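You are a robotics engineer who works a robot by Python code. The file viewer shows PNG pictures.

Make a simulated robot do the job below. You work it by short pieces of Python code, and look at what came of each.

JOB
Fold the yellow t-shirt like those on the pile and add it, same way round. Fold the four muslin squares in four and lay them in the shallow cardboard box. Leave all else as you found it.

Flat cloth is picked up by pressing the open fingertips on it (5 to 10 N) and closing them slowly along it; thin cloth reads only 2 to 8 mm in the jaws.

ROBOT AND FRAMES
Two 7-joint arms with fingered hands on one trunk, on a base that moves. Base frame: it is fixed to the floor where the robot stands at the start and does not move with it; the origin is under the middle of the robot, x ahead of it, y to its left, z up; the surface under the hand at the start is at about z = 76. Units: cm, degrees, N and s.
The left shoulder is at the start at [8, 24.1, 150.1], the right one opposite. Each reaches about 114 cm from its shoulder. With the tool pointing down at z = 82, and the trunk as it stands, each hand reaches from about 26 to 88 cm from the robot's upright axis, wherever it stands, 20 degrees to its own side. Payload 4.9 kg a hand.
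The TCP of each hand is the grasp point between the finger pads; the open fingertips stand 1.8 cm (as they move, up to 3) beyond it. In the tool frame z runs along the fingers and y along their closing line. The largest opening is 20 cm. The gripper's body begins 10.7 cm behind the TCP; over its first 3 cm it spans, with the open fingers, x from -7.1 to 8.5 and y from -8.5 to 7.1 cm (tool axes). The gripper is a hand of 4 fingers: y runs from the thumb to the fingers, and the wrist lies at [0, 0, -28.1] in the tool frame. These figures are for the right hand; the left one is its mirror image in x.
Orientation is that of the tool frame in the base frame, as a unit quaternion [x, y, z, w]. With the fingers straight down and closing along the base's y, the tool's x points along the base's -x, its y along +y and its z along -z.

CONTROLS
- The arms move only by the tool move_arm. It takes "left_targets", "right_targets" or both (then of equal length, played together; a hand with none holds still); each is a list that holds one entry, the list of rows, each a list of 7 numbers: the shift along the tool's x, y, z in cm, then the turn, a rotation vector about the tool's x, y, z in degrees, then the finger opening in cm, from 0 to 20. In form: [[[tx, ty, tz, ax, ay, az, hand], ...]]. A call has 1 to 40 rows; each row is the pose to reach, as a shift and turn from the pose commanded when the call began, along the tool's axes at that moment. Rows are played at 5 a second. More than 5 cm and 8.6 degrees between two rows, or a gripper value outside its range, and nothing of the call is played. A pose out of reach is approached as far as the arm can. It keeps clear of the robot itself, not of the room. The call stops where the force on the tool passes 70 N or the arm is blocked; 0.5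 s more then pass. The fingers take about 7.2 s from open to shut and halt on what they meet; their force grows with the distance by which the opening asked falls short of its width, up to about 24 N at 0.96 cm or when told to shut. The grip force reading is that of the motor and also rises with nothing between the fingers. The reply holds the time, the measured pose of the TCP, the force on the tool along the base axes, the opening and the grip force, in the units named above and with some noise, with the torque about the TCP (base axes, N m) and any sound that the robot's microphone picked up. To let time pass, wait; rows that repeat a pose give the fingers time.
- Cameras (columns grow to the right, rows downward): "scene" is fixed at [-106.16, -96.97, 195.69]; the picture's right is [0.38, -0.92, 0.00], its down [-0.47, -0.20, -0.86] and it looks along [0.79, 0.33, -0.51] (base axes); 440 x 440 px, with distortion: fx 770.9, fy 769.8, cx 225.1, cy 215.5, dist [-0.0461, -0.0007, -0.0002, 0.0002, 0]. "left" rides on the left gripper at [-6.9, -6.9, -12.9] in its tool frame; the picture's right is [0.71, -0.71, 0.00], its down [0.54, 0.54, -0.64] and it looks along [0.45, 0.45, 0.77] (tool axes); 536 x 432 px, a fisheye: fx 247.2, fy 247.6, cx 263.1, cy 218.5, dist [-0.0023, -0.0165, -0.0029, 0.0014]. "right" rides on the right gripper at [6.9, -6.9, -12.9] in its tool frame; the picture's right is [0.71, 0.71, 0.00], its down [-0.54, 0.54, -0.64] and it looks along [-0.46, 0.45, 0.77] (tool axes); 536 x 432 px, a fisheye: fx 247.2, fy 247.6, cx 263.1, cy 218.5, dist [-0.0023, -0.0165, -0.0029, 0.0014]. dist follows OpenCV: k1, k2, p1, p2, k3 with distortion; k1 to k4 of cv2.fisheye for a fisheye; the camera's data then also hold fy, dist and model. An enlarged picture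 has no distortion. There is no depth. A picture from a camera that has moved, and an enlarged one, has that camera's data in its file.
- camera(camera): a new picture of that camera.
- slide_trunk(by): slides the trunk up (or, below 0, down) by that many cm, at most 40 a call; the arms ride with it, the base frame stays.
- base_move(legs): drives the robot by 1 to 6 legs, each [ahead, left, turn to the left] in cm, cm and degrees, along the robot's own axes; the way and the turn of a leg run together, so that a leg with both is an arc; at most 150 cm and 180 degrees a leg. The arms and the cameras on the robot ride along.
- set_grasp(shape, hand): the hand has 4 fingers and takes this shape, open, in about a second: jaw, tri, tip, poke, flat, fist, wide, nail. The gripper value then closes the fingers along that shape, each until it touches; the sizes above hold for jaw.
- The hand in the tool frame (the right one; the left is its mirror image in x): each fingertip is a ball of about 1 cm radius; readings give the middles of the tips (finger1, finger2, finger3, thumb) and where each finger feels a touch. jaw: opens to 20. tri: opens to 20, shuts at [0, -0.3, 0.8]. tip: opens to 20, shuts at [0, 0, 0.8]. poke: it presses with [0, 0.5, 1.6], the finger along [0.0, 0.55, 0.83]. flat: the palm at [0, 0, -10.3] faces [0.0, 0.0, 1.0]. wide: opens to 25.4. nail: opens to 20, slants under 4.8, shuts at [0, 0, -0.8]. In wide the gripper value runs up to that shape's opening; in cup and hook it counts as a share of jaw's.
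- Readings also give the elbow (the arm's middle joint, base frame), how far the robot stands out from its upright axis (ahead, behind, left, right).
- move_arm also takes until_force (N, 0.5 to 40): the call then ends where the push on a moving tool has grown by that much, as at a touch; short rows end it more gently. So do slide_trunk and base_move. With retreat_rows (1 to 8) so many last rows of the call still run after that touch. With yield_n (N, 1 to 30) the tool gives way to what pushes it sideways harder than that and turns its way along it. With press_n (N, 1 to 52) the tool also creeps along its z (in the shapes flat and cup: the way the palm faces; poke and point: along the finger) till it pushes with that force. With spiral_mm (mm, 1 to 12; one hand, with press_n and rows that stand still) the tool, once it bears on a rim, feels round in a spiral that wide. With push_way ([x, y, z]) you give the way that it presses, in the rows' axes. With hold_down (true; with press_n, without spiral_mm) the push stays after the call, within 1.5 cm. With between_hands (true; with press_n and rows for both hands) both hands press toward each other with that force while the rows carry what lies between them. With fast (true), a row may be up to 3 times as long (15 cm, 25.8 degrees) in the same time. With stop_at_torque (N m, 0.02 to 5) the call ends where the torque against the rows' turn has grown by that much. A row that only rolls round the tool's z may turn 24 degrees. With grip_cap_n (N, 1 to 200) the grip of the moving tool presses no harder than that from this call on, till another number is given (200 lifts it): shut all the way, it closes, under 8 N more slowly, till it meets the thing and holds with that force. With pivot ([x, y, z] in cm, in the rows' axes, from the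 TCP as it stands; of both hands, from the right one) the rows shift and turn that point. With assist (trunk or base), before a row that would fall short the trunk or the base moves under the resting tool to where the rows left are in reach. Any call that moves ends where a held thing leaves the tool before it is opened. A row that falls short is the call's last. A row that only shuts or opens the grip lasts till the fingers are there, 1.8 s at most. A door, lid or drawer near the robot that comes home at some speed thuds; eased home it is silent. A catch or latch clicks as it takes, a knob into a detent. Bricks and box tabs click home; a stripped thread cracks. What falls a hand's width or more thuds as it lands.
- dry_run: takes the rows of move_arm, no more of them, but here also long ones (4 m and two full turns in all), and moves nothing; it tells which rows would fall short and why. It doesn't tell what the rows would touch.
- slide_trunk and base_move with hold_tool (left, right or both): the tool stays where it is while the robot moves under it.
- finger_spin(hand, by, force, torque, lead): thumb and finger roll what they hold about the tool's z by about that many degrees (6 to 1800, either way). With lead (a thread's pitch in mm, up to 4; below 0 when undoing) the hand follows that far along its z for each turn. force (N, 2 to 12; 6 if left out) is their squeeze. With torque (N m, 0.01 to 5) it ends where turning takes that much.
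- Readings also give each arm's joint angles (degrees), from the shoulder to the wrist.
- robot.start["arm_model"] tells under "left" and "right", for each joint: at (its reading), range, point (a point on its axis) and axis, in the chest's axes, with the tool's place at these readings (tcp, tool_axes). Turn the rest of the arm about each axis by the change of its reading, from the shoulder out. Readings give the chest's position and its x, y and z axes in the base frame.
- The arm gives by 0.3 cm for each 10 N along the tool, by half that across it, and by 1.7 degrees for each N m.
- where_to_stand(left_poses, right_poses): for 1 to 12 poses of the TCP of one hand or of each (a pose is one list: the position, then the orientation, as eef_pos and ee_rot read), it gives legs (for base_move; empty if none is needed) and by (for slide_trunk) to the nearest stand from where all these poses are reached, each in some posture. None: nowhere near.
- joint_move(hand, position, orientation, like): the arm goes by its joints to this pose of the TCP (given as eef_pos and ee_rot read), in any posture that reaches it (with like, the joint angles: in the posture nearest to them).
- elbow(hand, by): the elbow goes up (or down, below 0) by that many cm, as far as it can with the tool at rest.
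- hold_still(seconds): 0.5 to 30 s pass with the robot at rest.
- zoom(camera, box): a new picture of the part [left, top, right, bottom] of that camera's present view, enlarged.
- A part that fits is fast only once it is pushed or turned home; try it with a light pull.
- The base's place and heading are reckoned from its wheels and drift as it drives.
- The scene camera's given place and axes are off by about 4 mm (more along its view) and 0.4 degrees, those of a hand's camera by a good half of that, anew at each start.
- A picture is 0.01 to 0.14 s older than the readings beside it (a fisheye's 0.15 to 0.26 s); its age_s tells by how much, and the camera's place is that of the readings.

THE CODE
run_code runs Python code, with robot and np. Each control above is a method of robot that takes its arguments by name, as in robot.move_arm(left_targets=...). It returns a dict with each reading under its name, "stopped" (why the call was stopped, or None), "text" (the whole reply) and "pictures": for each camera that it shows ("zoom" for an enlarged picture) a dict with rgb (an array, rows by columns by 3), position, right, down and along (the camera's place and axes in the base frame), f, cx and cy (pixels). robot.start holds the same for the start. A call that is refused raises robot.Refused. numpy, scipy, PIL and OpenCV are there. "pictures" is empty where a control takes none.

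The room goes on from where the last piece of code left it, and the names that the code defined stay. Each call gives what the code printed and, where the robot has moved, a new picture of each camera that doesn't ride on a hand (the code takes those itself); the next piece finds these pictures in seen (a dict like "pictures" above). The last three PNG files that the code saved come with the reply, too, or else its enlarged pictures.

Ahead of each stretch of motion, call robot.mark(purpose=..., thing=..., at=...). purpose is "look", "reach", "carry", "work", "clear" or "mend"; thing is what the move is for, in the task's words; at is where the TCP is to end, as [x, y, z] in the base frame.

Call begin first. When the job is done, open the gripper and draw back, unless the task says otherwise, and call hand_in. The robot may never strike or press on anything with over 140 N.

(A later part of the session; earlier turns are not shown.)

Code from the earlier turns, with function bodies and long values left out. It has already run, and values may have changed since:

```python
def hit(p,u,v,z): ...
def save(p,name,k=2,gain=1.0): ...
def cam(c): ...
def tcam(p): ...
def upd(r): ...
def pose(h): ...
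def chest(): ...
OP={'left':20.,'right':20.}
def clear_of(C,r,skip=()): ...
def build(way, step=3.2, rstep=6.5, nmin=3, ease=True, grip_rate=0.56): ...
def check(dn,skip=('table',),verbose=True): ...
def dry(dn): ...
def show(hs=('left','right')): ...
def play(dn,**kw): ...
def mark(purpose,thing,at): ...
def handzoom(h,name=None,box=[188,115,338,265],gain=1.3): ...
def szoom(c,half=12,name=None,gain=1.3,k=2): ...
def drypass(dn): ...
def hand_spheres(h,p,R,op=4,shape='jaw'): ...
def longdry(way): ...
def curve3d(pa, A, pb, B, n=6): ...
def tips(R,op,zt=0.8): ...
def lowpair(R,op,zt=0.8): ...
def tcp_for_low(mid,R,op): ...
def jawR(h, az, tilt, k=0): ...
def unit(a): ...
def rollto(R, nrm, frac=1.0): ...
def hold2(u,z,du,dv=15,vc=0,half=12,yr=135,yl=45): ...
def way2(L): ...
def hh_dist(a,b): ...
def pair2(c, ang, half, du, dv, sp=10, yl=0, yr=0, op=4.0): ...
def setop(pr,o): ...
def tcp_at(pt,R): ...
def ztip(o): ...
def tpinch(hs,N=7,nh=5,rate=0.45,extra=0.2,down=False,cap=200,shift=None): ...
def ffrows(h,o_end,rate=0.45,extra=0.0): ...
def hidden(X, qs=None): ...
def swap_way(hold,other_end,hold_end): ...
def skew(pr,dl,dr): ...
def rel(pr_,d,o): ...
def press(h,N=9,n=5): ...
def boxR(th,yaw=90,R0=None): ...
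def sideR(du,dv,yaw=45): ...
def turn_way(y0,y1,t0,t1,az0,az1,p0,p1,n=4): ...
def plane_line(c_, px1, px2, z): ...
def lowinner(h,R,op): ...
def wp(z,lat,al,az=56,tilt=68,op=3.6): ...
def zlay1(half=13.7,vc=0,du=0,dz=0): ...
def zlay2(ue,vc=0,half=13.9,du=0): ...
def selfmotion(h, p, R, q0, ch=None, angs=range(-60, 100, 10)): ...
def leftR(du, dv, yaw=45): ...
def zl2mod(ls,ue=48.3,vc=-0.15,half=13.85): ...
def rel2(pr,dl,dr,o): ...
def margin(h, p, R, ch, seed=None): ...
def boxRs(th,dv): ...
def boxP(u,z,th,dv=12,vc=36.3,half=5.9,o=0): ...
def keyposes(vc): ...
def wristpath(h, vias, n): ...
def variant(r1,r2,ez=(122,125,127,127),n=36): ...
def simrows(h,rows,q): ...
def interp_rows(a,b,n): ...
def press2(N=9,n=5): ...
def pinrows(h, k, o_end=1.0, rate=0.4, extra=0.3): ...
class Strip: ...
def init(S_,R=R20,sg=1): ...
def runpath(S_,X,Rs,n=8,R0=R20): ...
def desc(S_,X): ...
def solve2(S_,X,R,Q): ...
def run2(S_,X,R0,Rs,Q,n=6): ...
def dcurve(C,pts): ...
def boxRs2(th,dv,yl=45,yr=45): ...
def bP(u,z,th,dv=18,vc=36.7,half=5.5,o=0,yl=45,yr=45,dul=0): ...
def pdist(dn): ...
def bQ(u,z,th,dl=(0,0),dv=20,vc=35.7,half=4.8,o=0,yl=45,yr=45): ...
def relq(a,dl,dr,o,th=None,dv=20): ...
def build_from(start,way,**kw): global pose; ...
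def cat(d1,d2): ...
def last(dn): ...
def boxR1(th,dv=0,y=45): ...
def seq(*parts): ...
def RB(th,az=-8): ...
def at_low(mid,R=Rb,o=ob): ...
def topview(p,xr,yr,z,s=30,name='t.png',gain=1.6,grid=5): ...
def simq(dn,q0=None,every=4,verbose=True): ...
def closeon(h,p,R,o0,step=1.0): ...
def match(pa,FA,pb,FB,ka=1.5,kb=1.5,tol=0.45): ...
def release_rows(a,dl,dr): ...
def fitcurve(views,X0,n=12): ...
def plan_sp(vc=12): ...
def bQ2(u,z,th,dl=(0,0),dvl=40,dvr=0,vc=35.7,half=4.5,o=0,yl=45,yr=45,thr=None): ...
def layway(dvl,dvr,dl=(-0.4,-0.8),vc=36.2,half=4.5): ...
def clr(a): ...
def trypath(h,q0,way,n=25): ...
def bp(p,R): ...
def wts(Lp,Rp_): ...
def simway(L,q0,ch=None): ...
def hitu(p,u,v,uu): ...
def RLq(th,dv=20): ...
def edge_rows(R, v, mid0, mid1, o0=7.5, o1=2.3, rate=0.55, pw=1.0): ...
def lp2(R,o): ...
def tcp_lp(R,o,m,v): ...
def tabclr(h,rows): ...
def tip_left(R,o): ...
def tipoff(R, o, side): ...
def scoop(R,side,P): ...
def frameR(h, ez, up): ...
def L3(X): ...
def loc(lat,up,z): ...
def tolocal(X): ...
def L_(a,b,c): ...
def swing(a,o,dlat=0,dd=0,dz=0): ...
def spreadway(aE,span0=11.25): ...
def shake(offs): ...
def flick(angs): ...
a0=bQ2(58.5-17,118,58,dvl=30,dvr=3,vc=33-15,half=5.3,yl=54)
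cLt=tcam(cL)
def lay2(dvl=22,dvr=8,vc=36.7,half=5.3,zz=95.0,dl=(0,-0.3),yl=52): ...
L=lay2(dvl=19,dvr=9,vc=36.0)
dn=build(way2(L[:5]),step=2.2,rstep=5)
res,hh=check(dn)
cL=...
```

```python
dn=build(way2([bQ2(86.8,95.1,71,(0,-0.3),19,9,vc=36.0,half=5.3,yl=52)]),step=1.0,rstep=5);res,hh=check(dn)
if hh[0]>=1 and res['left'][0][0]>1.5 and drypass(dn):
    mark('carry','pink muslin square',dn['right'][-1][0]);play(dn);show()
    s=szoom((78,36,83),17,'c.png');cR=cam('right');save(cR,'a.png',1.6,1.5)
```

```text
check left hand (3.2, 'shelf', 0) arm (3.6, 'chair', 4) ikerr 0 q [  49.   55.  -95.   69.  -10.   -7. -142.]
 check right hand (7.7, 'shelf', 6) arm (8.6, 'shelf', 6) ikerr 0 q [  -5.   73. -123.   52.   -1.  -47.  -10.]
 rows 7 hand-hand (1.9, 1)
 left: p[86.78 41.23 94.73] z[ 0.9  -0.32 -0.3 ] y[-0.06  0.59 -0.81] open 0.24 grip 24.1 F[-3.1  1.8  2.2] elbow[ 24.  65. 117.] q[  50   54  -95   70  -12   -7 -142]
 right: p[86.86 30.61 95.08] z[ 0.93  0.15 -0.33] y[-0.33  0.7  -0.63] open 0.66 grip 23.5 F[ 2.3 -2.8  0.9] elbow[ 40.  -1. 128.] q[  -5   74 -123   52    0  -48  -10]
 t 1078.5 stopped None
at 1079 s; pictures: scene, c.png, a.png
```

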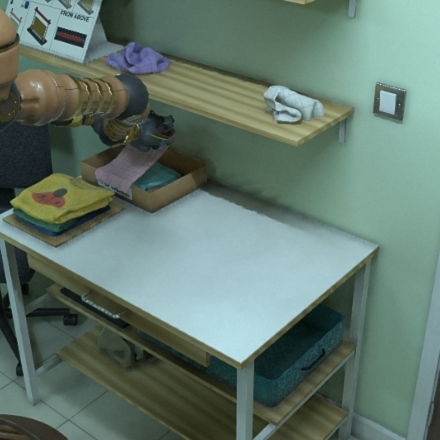

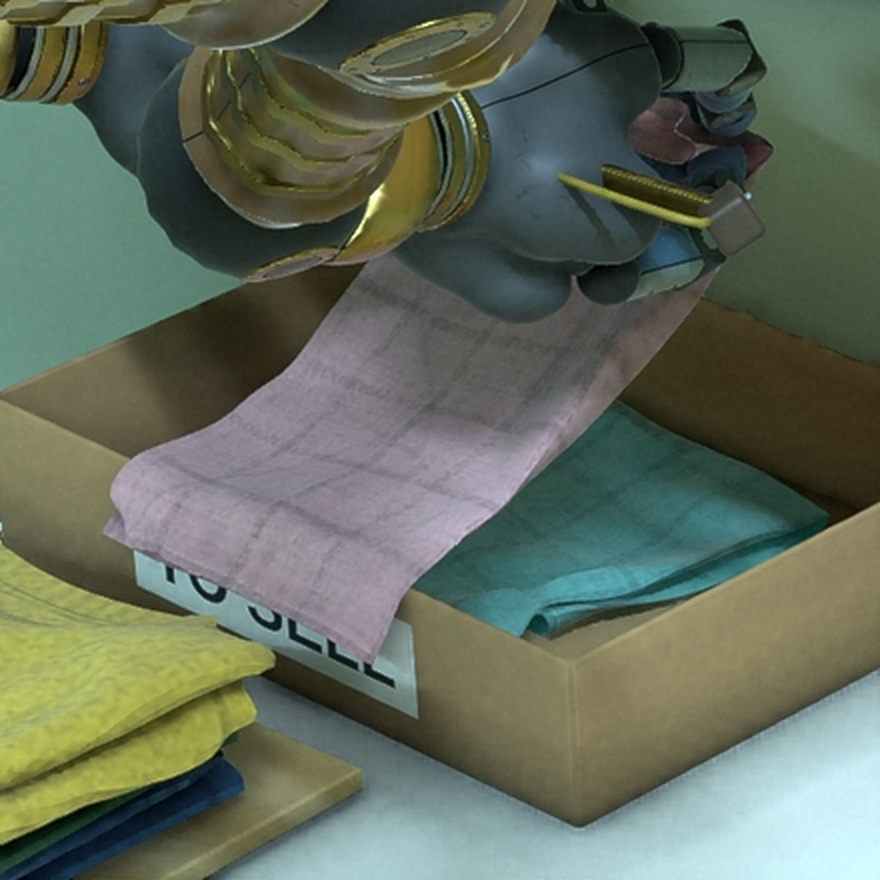

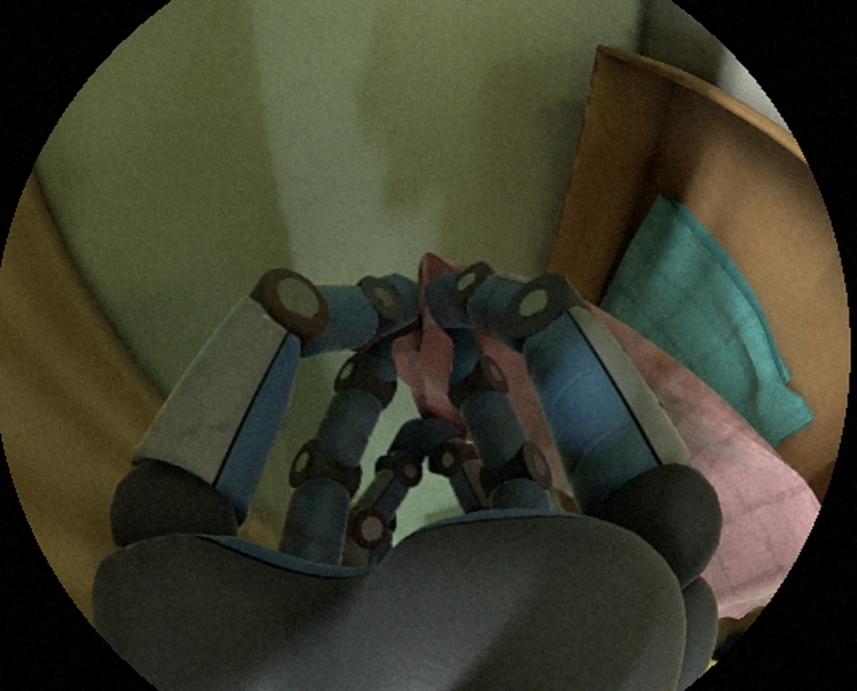

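```python
dn=build(way2([bQ2(89,94.3,70,(0,-0.1),19,9,vc=36.0,half=5.3,yl=52)]),step=0.7,rstep=5);res,hh=check(dn)
if hh[0]>=1 and res['left'][0][0]>1.5 and drypass(dn):
    mark('carry','pink muslin square',dn['right'][-1][0]);play(dn);show()
    s=szoom((78,36,83),17,'c.png');cR=cam('right');save(cR,'a.png',1.6,1.5)
```

```text
check left hand (3.5, 'shelf', 0) arm (3.6, 'chair', 0) ikerr 0 q [  45.   56.  -94.   64.   -9.   -5. -140.]
 check right hand (5.7, 'wall', 5) arm (7.2, 'shelf', 5) ikerr 0 q [  -8.   72. -122.   43.    1.  -41.  -10.]
 rows 6 hand-hand (1.9, 0)
 left: p[89.04 41.28 94.22] z[ 0.89 -0.32 -0.33] y[-0.08  0.58 -0.81] open 0.24 grip 24.3 F[-2.9  1.8  1.1] elbow[ 27.  63. 118.] q[  45   57  -95   65  -10   -5 -140]
 right: p[88.97 30.7  94.28] z[ 0.93  0.16 -0.33] y[-0.34  0.7  -0.63] open 0.66 grip 23.8 F[ 0.3 -3.2  1.4] elbow[ 39.   1. 127.] q[  -8   72 -122   45    0  -42  -10]
 t 1080.4 stopped None
at 1081 s; pictures: scene, c.png, a.png
```

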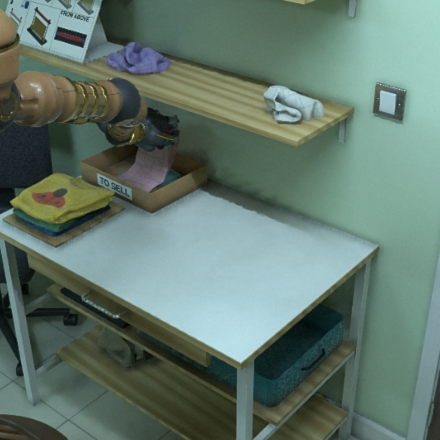

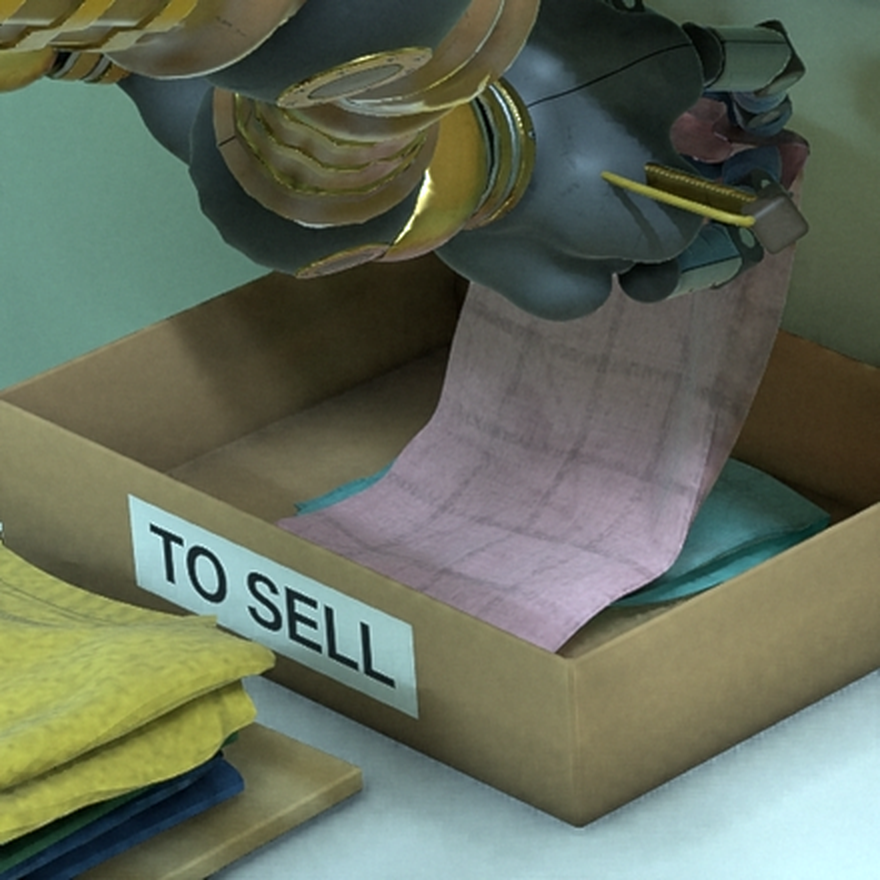

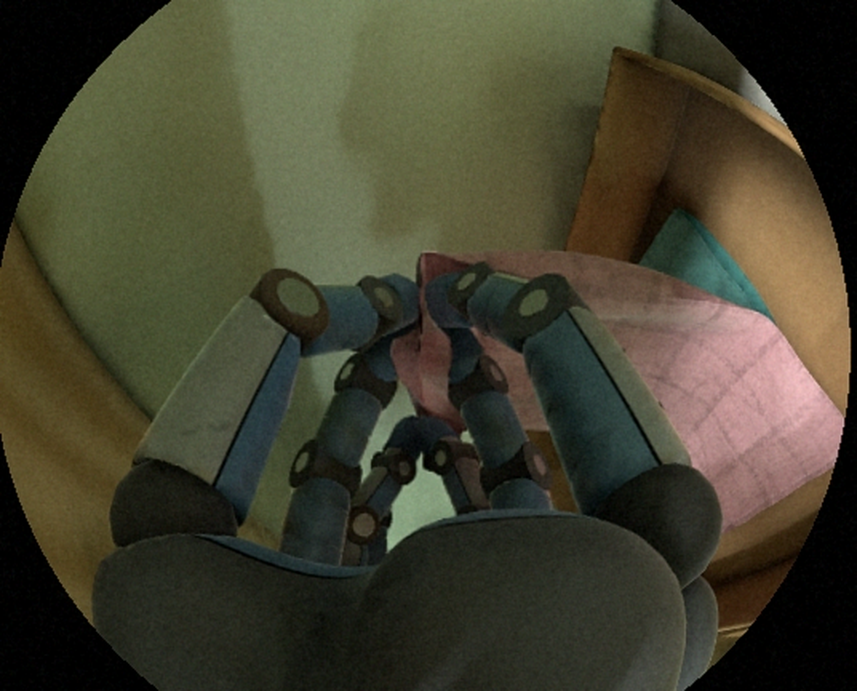

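```python
cRt=tcam(cR)
topview(cRt,(66,96),(18,54),77.6,s=24,name='a.png',gain=1.5)
topview(s,(66,96),(18,54),77.8,s=24,name='b.png',gain=1.4)
cL=cam('left');save(cL,'c.png',1.6,1.5)
for (u,v) in [(843,420),(835,462),(725,528),(770,316)]: print(hit(cRt,u/1.6,v/1.6,77.4).round(1))
for (u,v) in [(278,521),(557,650),(675,567),(390,470)]: print(hit(s,u/2,v/2,78).round(1))
```

```text
[75.3 28.9 77.4]
[73.7 30.7 77.4]
[74.4 41.4 77.4]
[82.4 28.8 77.4]
[76.  43.7 78. ]
[75.3 27.8 78. ]
[83.  28.8 78. ]
[81.9 43.3 78. ]
at 1081 s; pictures: a.png, b.png, c.png
```

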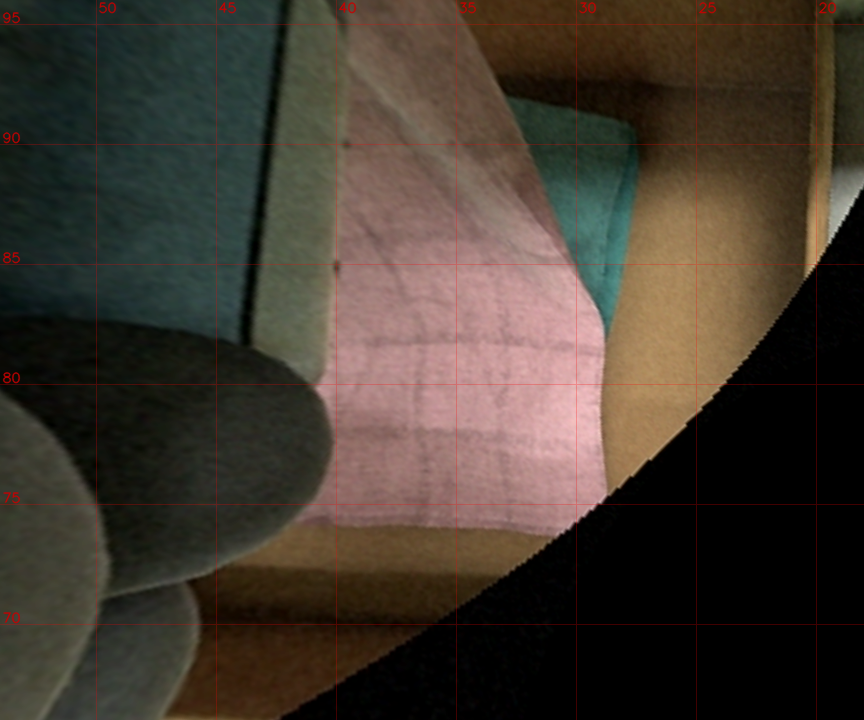

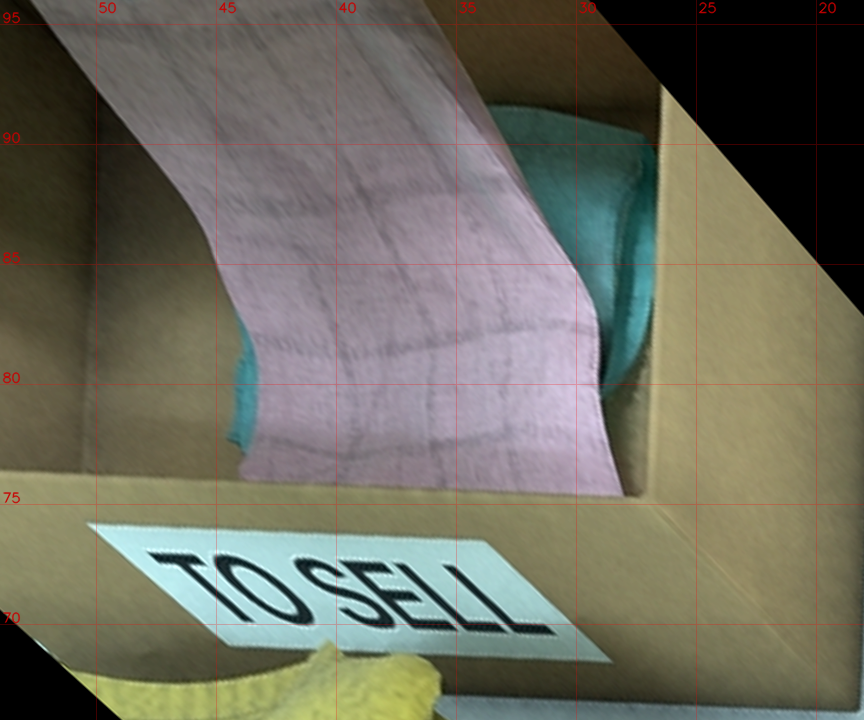

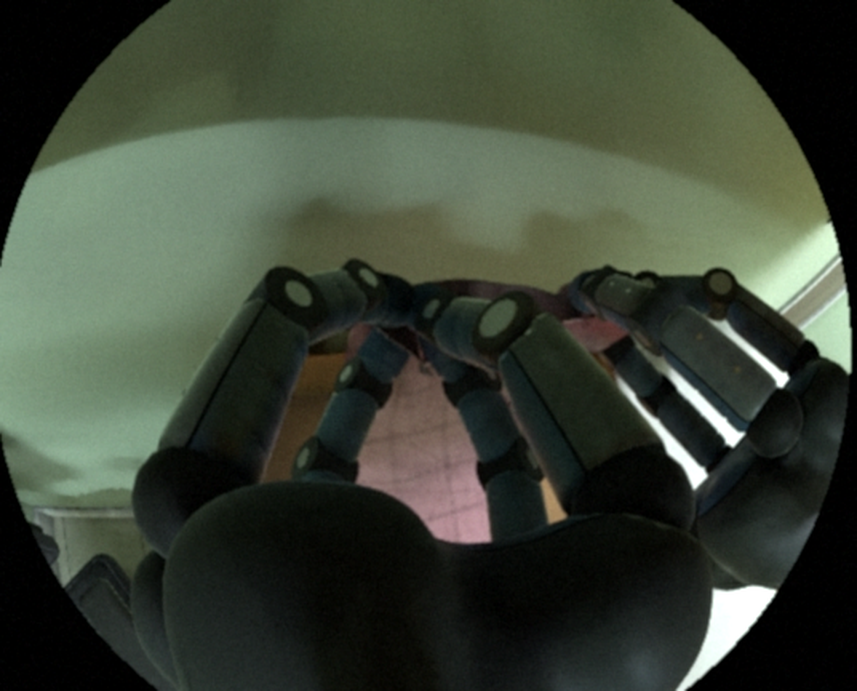

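```python
def fb(ue=78.3,ze=81.5,the=30,vc=36.0,dvl=19,dvr=9,yl=55,dlu=0.0):
    W=[(89.5,93.6,67,0),(87.3,90.5,57,0.2),(83.8,86.6,46,0.5),(ue+2.4,ze+1.5,the+6,0.9),(ue,ze,the,1)]
    return [bQ2(u,z,th,(dlu*f,0.5*f),dvl,dvr,vc=vc,half=5.3,yl=yl) for u,z,th,f in W]
d0=build(way2([bQ2(90.4,95.5,71,(0,-0.1),19,9,vc=36.0,half=5.3,yl=52)]),step=0.7,rstep=5);check(d0);print(drypass(d0))
for the in (25,30,35):
    d1=build_from(last(d0),way2(fb(the=the)),step=1.5,rstep=4);print(the);check(cat(d0,d1));
    a=fb(the=the)[-1]
    for du,dz,o in [(0,0,0),(0,0,3.5),(-1,0.5,3.5),(-2,1.5,3.5),(-3,3.5,3.5)]:
        print('   ',du,dz,o,[clear_of(*hand_spheres(h,a[i][0]+[du,0,dz],a[i][1],o),skip=('table',)) for i,h in enumerate(('left','right'))],[round(float((a[i][0]+tips(a[i][1],o))[:,2].min()+dz-1),1) for i in (0,1)])
```

```text
check left hand (2.8, 'shelf', 4) arm (3.9, 'chair', 0) ikerr 0 q [  43.   57.  -92.   62.  -10.   -4. -140.]
 check right hand (4.3, 'wall', 4) arm (5.9, 'shelf', 4) ikerr 0 q [  -9.   72. -122.   40.    0.  -39.  -10.]
 rows 5 hand-hand (1.9, 0)
True
25
 check left hand (1.9, 'boxF', 20) arm (1.4, 'shelf', 17) ikerr 3.2 q [  26.   86. -146.   60.  -19.   14.  -53.]
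 check right hand (1.9, 'boxF', 20) arm (3.1, 'shelf', 17) ikerr 0 q [  -9.   70. -113.   35.   79.  -38.  -78.]
 rows 21 hand-hand (1.8, 6)
    0 0 0 [(1.9, 'boxF'), (1.9, 'boxF')] [79.8, 79.4]
    0 0 3.5 [(1.5, 'boxF'), (1.5, 'boxF')] [78.9, 78.7]
    -1 0.5 3.5 [(0.5, 'boxF'), (0.9, 'boxF')] [79.4, 79.2]
    -2 1.5 3.5 [(-0.1, 'boxF'), (0.4, 'boxF')] [80.4, 80.2]
    -3 3.5 3.5 [(1.4, 'boxF'), (1.7, 'boxF')] [82.4, 82.2]
30
 check left hand (1.4, 'boxF', 19) arm (3.2, 'shelf', 18) ikerr 3.9 q [  26.   87. -146.   64.    2.    7.  -76.]
 check right hand (1.6, 'boxF', 19) arm (5.2, 'shelf', 16) ikerr 0 q [  -7.   72. -118.   42.   68.  -35.  -65.]
 rows 20 hand-hand (1.8, 6)
    0 0 0 [(1.4, 'boxF'), (1.6, 'boxF')] [79.8, 79.4]
    0 0 3.5 [(1.2, 'boxF'), (1.2, 'boxF')] [78.8, 78.6]
    -1 0.5 3.5 [(0.5, 'boxF'), (0.4, 'boxF')] [79.3, 79.1]
    -2 1.5 3.5 [(-0.4, 'boxF'), (0.0, 'boxF')] [80.3, 80.1]
    -3 3.5 3.5 [(1.1, 'boxF'), (1.5, 'boxF')] [82.3, 82.1]
35
 check left hand (0.8, 'boxF', 19) arm (3.9, 'chair', 0) ikerr 0 q [  30.   84. -144.   67.   32.    1. -113.]
 check right hand (1.2, 'boxF', 19) arm (5.3, 'shelf', 9) ikerr 0 q [  -6.   72. -121.   46.   55.  -34.  -51.]
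 rows 20 hand-hand (1.8, 6)
    0 0 0 [(0.8, 'boxF'), (1.2, 'boxF')] [79.8, 79.4]
    0 0 3.5 [(0.6, 'boxF'), (1.0, 'boxF')] [78.7, 78.5]
    -1 0.5 3.5 [(0.4, 'boxF'), (0.0, 'boxF')] [79.2, 79.0]
    -2 1.5 3.5 [(-0.4, 'boxF'), (-0.2, 'boxF')] [80.2, 80.0]
    -3 3.5 3.5 [(0.6, 'boxF'), (1.0, 'boxF')] [82.2, 82.0]
at 1081 s; pictures: scene
```

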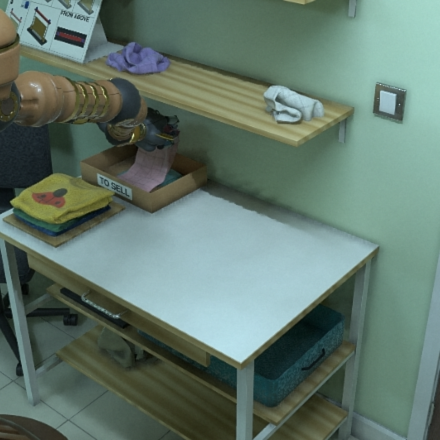

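```python
for the,dvl in [(30,19),(30,12),(33,15),(37,19)]:
    L=fb(the=the,dvl=dvl,dvr=9+(19-dvl)*0.7)
    d1=build_from(last(d0),way2(L),step=1.5,rstep=4);print(the,dvl);check(cat(d0,d1));print(dry(cat(d0,d1))[:500])
```

```text
30 19
 check left hand (1.4, 'boxF', 19) arm (3.2, 'shelf', 18) ikerr 3.9 q [  26.   87. -146.   64.    2.    7.  -76.]
 check right hand (1.6, 'boxF', 19) arm (5.2, 'shelf', 16) ikerr 0 q [  -7.   72. -118.   42.   68.  -35.  -65.]
 rows 20 hand-hand (1.8, 6)
every row is in reach
left fingertips at the last pose, as now bent (base frame): [[87.8, 18.2, 81.6], [86.3, 18.3, 80.6], [85.9, 16.6, 81.6], [87.2, 17.0, 81.6]]
right fingertips at the last pose, as now bent (base frame): [[83.0, 7.1, 80.2], [83.2, 8.3, 80.6], [84.8, 7.9, 81.5], [84.5, 6.5, 81.3]]
30 12
 check left hand (1.6, 'boxF', 20) arm (3.9, 'chair', 0) ikerr 0 q [  26.   87. -146.   67.   86.   -8. -159.]
 check right hand (1.5, 'boxF', 20) arm (5.0, 'shelf', 18) ikerr 0 q [  -7.   75. -129.   44.   78.  -25.  -64.]
 rows 21 hand-hand (1.5, 7)
every row is in reach
left fingertips at the last pose, as now bent (base frame): [[87.8, 18.3, 81.7], [86.3, 18.4, 80.7], [85.9, 16.6, 81.4], [87.2, 17.1, 81.5]]
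right fingertips at the last pose, as now bent (base frame): [[83.0, 7.1, 80.2], [83.2, 8.4, 80.7], [84.8, 8.0, 81.5], [84.6, 6.6, 81.2]]
33 15
 check left hand (1.1, 'boxF', 19) arm (3.9, 'chair', 0) ikerr 2.1 q [  26.   87. -146.   68.   51.   -2. -125.]
 check right hand (1.3, 'boxF', 19) arm (5.2, 'shelf', 9) ikerr 0 q [  -6.   74. -125.   46.   64.  -29.  -54.]
 rows 20 hand-hand (1.7, 12)
every row is in reach
left fingertips at the last pose, as now bent (base frame): [[87.8, 18.3, 81.7], [86.3, 18.3, 80.6], [85.9, 16.6, 81.5], [87.2, 17.1, 81.6]]
right fingertips at the last pose, as now bent (base frame): [[83.1, 7.1, 80.2], [83.3, 8.4, 80.6], [84.8, 7.9, 81.5], [84.6, 6.6, 81.3]]
37 19
 check left hand (0.6, 'boxF', 19) arm (3.9, 'chair', 0) ikerr 0 q [  33.   82. -140.   68.   30.   -2. -115.]
 check right hand (0.9, 'boxF', 19) arm (5.3, 'shelf', 9) ikerr 0 q [  -6.   72. -121.   48.   50.  -34.  -46.]
 rows 20 hand-hand (1.8, 6)
every row is in reach
left fingertips at the last pose, as now bent (base frame): [[87.9, 18.2, 81.7], [86.4, 18.2, 80.6], [85.9, 16.6, 81.5], [87.2, 17.0, 81.6]]
right fingertips at the last pose, as now bent (base frame): [[83.2, 7.0, 80.2], [83.3, 8.3, 80.6], [84.8, 7.9, 81.6], [84.6, 6.5, 81.4]]
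at 1081 s; pictures: scene
```

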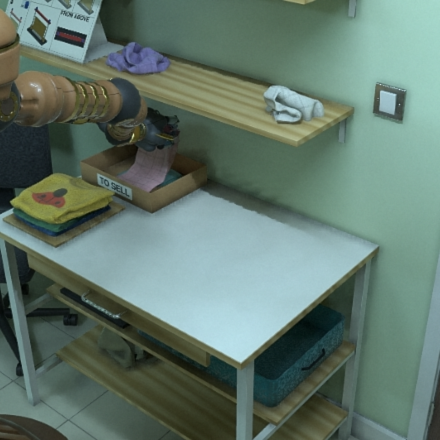

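```python
mark('work','pink muslin square',d0['right'][-1][0]);play(d0);show()
cRt=tcam(cam('right'));s=szoom((78,36,83),17,'c.png')
topview(cRt,(66,96),(18,54),77.6,s=24,name='a.png',gain=1.5)
topview(s,(66,96),(18,54),77.8,s=24,name='b.png',gain=1.4)
```

```text
left: p[90.39 41.32 95.31] z[ 0.89 -0.33 -0.31] y[-0.07  0.58 -0.81] open 0.24 grip 23.9 F[-2.6  2.   0.5] elbow[ 28.  63. 118.] q[  44   57  -92   62  -10   -3 -140]
 right: p[90.38 30.69 95.51] z[ 0.93  0.16 -0.33] y[-0.34  0.7  -0.63] open 0.66 grip 24.5 F[ 0.4 -3.4  1.1] elbow[ 39.   1. 127.] q[  -8   73 -122   42    1  -40  -12]
 t 1082.6 stopped None
at 1083 s; pictures: scene, c.png, a.png, b.png
```

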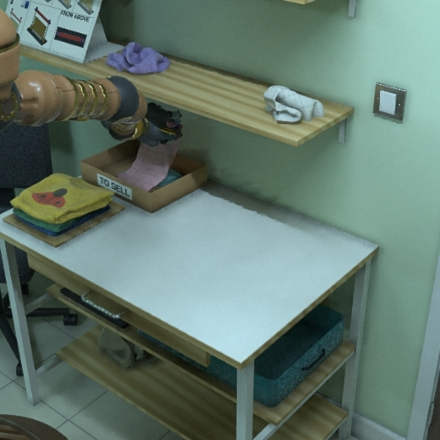

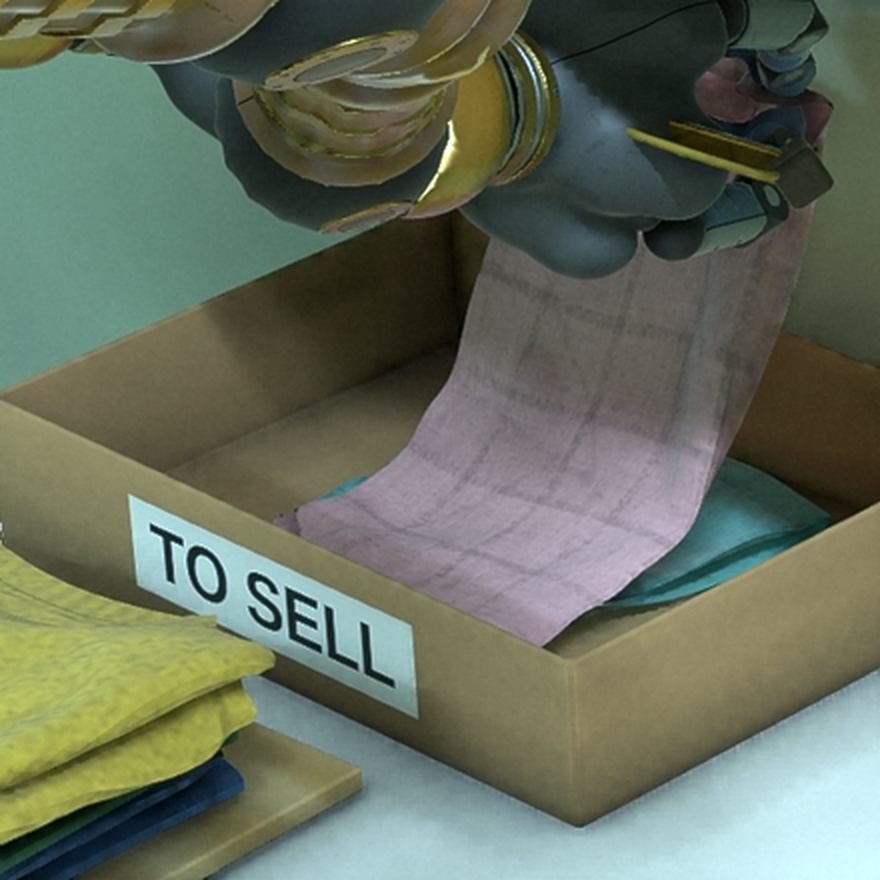

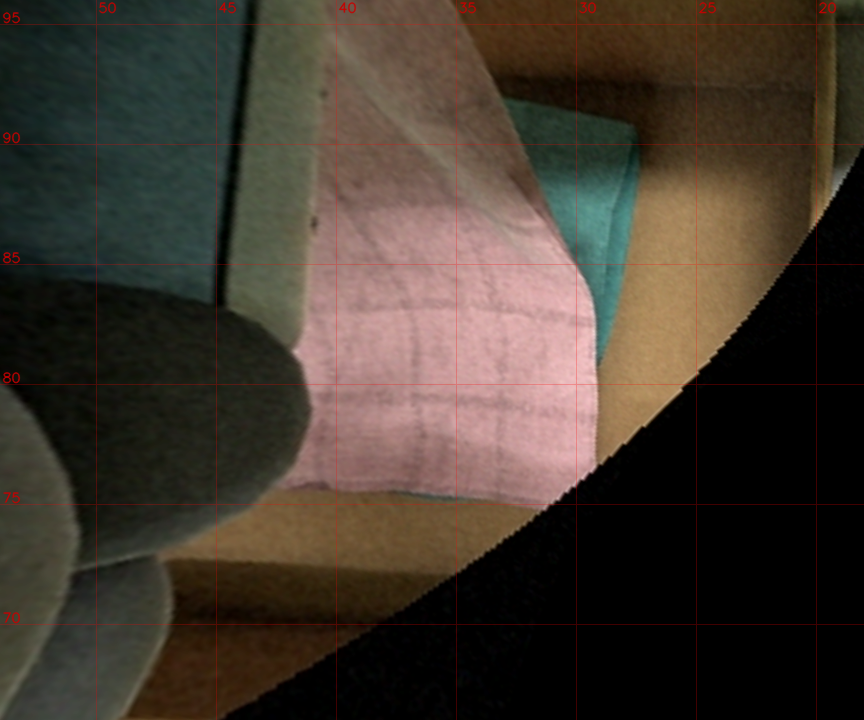

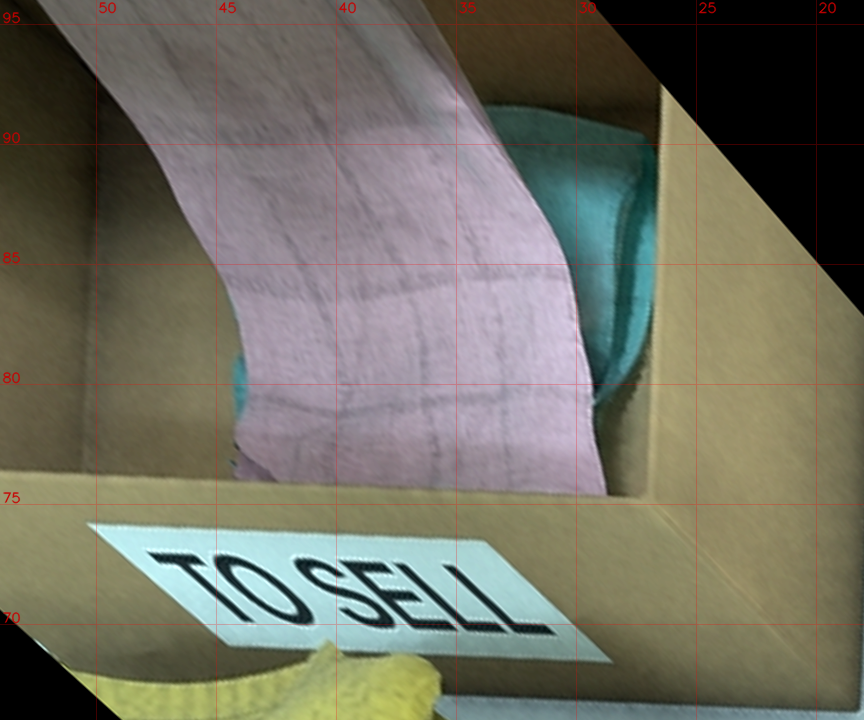

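```python
L=fb(the=32,dvl=17,dvr=10,vc=36.4,ue=78.4,ze=81.6)
d1=build(way2(L),step=1.5,rstep=4);res,hh=check(d1)
if hh[0]>=1 and min(res[h][k][0] for h in res for k in (0,1))>0.9 and drypass(d1):
    mark('work','pink muslin square',d1['right'][-1][0]);play(d1);show()
    cR=cam('right');cRt=tcam(cR);s=szoom((80,36,81),15,'c.png');cL=cam('left');save(cL,'b.png',1.6,1.5);save(cR,'a.png',1.6,1.5)
```

```text
check left hand (1.3, 'boxF', 14) arm (3.4, 'shelf', 14) ikerr 5.5 q [  26.   88. -146.   66.   29.    3. -101.]
 check right hand (1.5, 'boxF', 14) arm (5.3, 'shelf', 4) ikerr 0 q [  -7.   72. -120.   44.   64.  -33.  -60.]
 rows 15 hand-hand (1.7, 1)
 left: p[78.38 41.74 82.17] z[ 0.5  -0.29 -0.82] y[-0.61  0.55 -0.57] open 0.24 grip 24.5 F[0.1 2.  0.6] elbow[ 38.  58. 137.] q[  28   87 -147   67  -22    3  -54]
 right: p[78.48 31.14 81.6 ] z[ 0.53  0.18 -0.83] y[-0.66  0.7  -0.27] open 0.66 grip 23.6 F[ 0.9 -2.3  1.5] elbow[ 39.   0. 128.] q[  -7   73 -121   45   63  -33  -57]
 t 1087.0 stopped None
at 1087 s; pictures: scene, c.png, b.png, a.png
```

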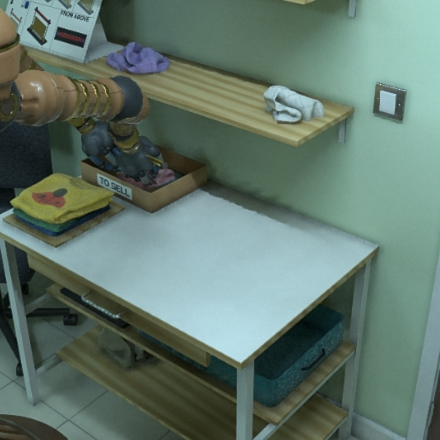

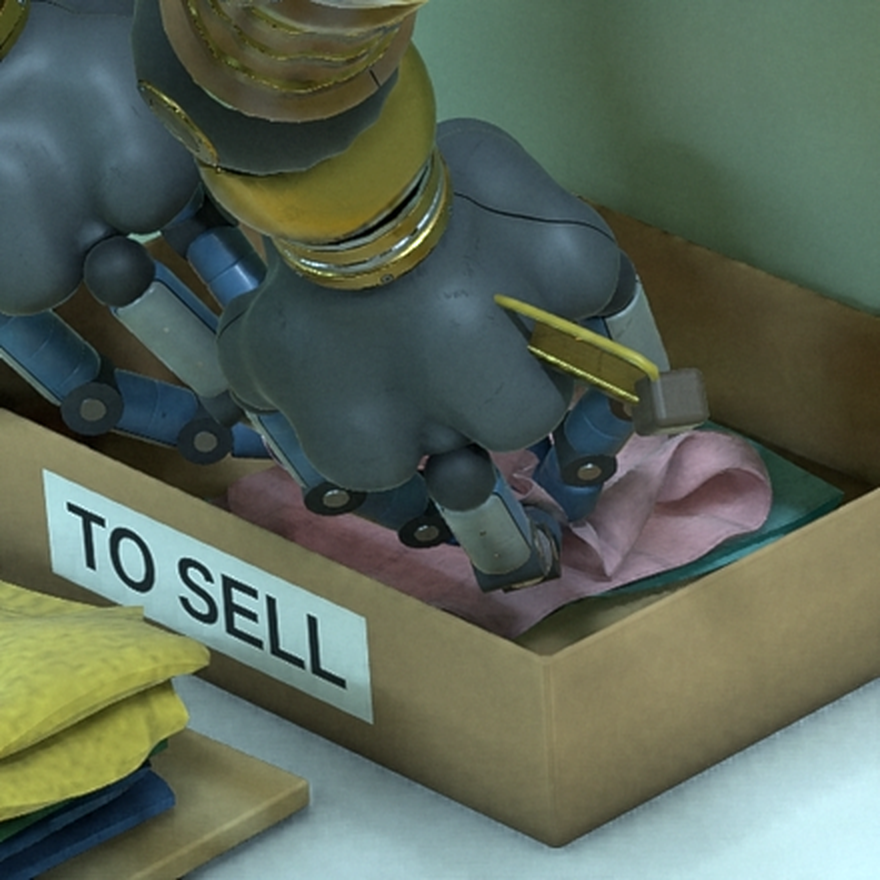

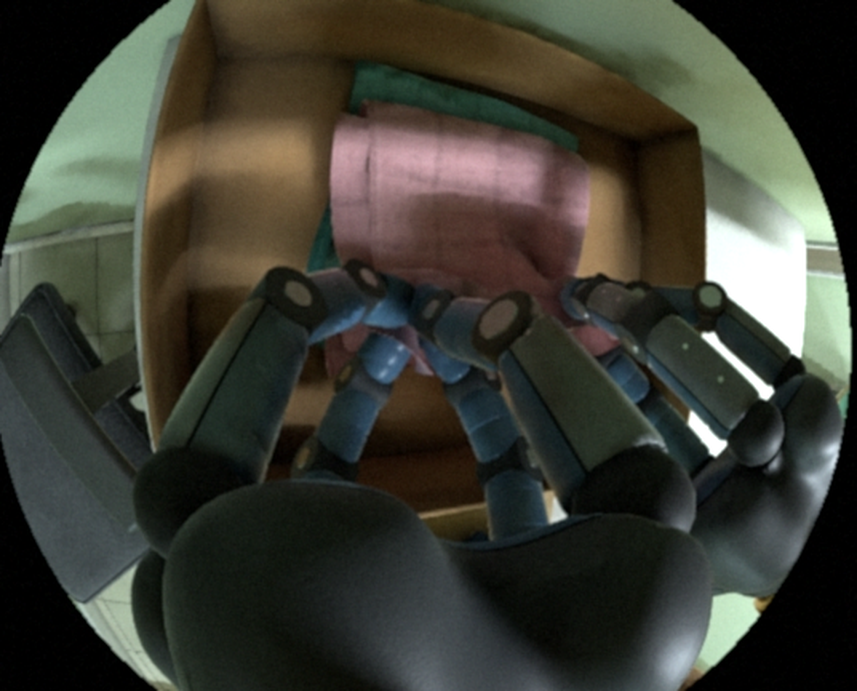

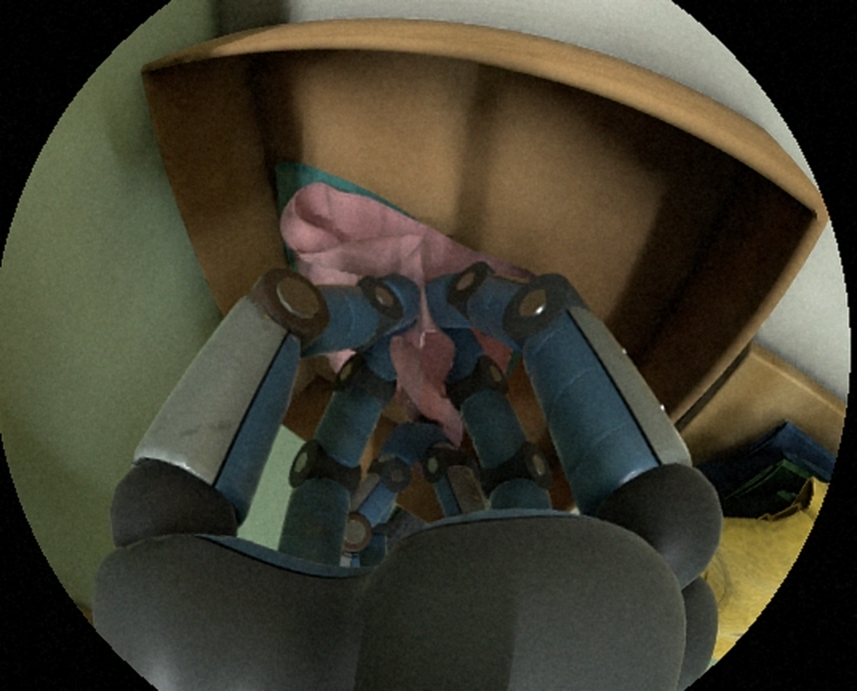

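```python
P={h:pose(h) for h in OP}
def relrows(steps):
    return {h:[(P[h][0]+np.array([du,dv*(1 if h=='left' else -1),dz]),P[h][1],o) for du,dv,dz,o in steps] for h in OP}
st=[(0,0,0,1.6),(0,0.1,0,2.2),(-0.1,0.2,0,2.8),(-0.2,0.4,0.1,3.3),(-0.5,0.7,0.5,3.6),(-1.0,1.0,1.2,3.6),(-1.7,1.3,2.1,3.6),(-2.6,1.5,3.2,3.6),(-3.8,1.6,4.4,3.6),(-5.2,1.6,5.6,3.6),(-6,1.6,6.2,3.6)]
dn=relrows(st);res,hh=check(dn)
print([[clear_of(*hand_spheres(h,*a),skip=('table',)) for a in dn[h]] for h in dn])
print(dry(dn)[:200])
```

```text
check left hand (0.3, 'boxF', 6) arm (3.6, 'shelf', 7) ikerr 6.0 q [  32.   98. -146.   86.  -11.   -5.  -62.]
 check right hand (0.7, 'boxF', 6) arm (5.7, 'shelf', 6) ikerr 0 q [   3.   81. -122.   71.   51.  -41.  -40.]
 rows 11 hand-hand (1.6, 0)
[[(1.3, 'boxF'), (1.3, 'boxF'), (1.2, 'boxF'), (1.2, 'boxF'), (1.0, 'boxF'), (0.5, 'boxF'), (0.3, 'boxF'), (0.9, 'boxF'), (1.5, 'boxF'), (2.3, 'boxF'), (2.4, 'boxF')], [(1.4, 'boxF'), (1.3, 'boxF'), (1.2, 'boxF'), (1.0, 'boxF'), (0.8, 'boxF'), (0.9, 'boxF'), (0.7, 'boxF'), (1.0, 'boxF'), (1.6, 'boxF'), (2.2, 'boxF'), (2.2, 'boxF')]]
every row is in reach
left fingertips at the last pose, as now bent (base frame): [[82.7, 21.8, 88.0], [81.2, 21.9, 86.9], [80.8, 20.2, 87.9], [82.1, 20.6, 87.9]]
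right fingertips at the last pose, as
at 1087 s; pictures: scene
```

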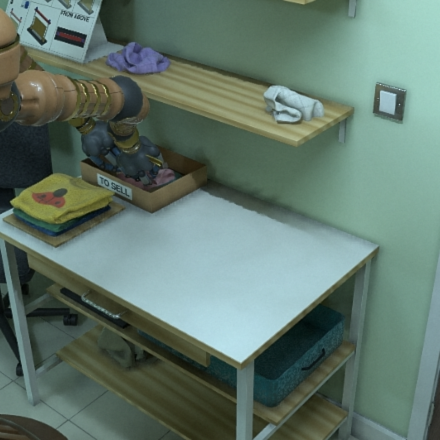

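```python
st=[(0,0,0,1.6),(0,0.1,0,2.2),(-0.1,0.2,0,2.8),(-0.1,0.4,0.2,3.3),(-0.3,0.7,0.7,3.6),(-0.7,1.0,1.5,3.6),(-1.3,1.3,2.5,3.6),(-2.3,1.5,3.6,3.6),(-3.6,1.6,4.7,3.6),(-5.2,1.6,5.9,3.6),(-6.4,1.6,6.8,3.6),(-6.8,1.6,7.1,3.6)]
dn=relrows(st);res,hh=check(dn)
if drypass(dn):
    mark('clear','pink muslin square',dn['right'][-1][0]);play(dn);show()
    cR=cam('right');cRt=tcam(cR);s=szoom((82,36,80),14,'c.png');cL=cam('left');save(cL,'b.png',1.6,1.5);save(cR,'a.png',1.6,1.5)
```

```text
check left hand (0.8, 'boxF', 6) arm (3.3, 'shelf', 7) ikerr 6.2 q [  33.   99. -146.   88.   -3.   -5.  -70.]
 check right hand (1.1, 'boxF', 4) arm (5.1, 'shelf', 6) ikerr 0 q [   4.   82. -122.   74.   50.  -43.  -38.]
 rows 12 hand-hand (1.6, 0)
 left: p[71.47 43.28 89.26] z[ 0.51 -0.29 -0.81] y[-0.61  0.55 -0.58] open 3.57 grip 0.1 F[-0.3  2.  -0.1] elbow[ 30.  70. 138.] q[  47   88 -129   89 -119   18   26]
 right: p[71.61 29.61 88.76] z[ 0.52  0.18 -0.83] y[-0.67  0.69 -0.27] open 3.51 grip 0.0 F[-1.  -2.1  1.4] elbow[ 42.  -7. 135.] q[   3   83 -122   74   50  -44  -38]
 t 1092.1 stopped None
at 1092 s; pictures: scene, c.png, b.png, a.png
```

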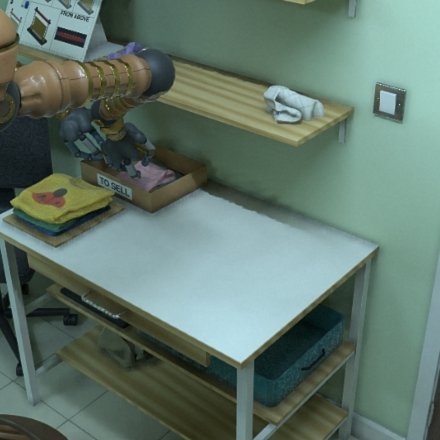

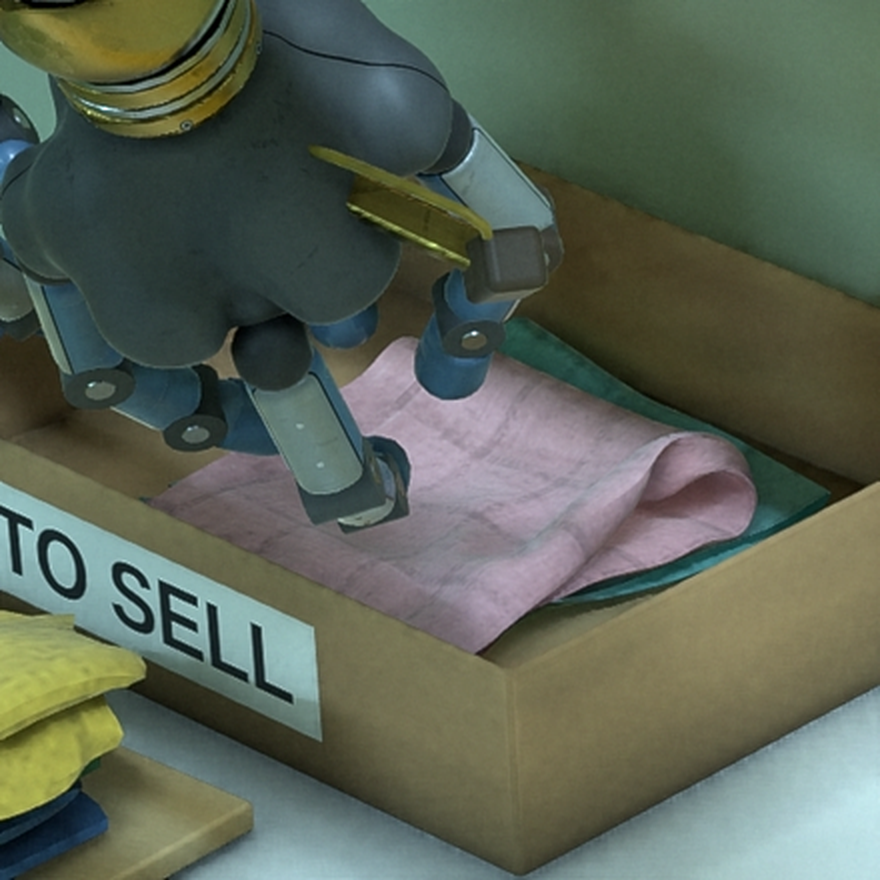

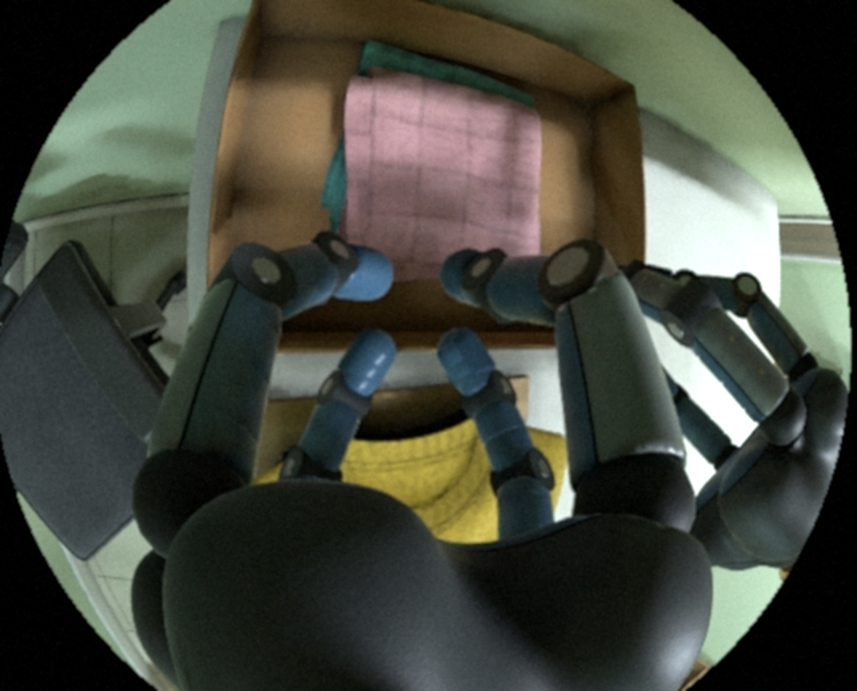

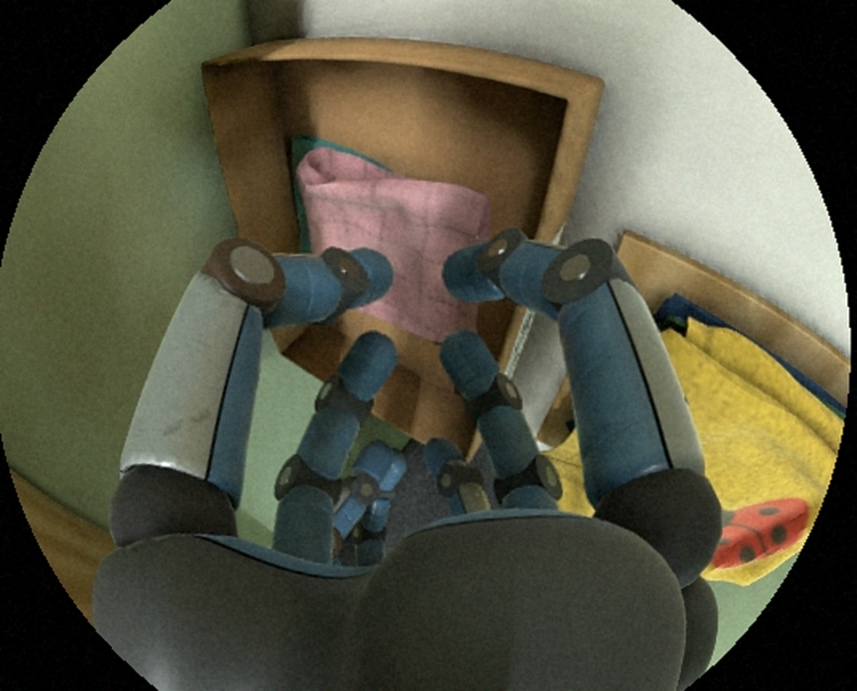

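```python
cLt=tcam(cL)
topview(cLt,(66,96),(18,54),78.6,s=24,name='a.png',gain=1.5)
topview(cRt,(66,96),(18,54),78.6,s=24,name='b.png',gain=1.5)
zr2=handzoom('right','c.png',box=[170,70,330,230])
```

```text
at 1092 s; pictures: a.png, b.png, c.png
```

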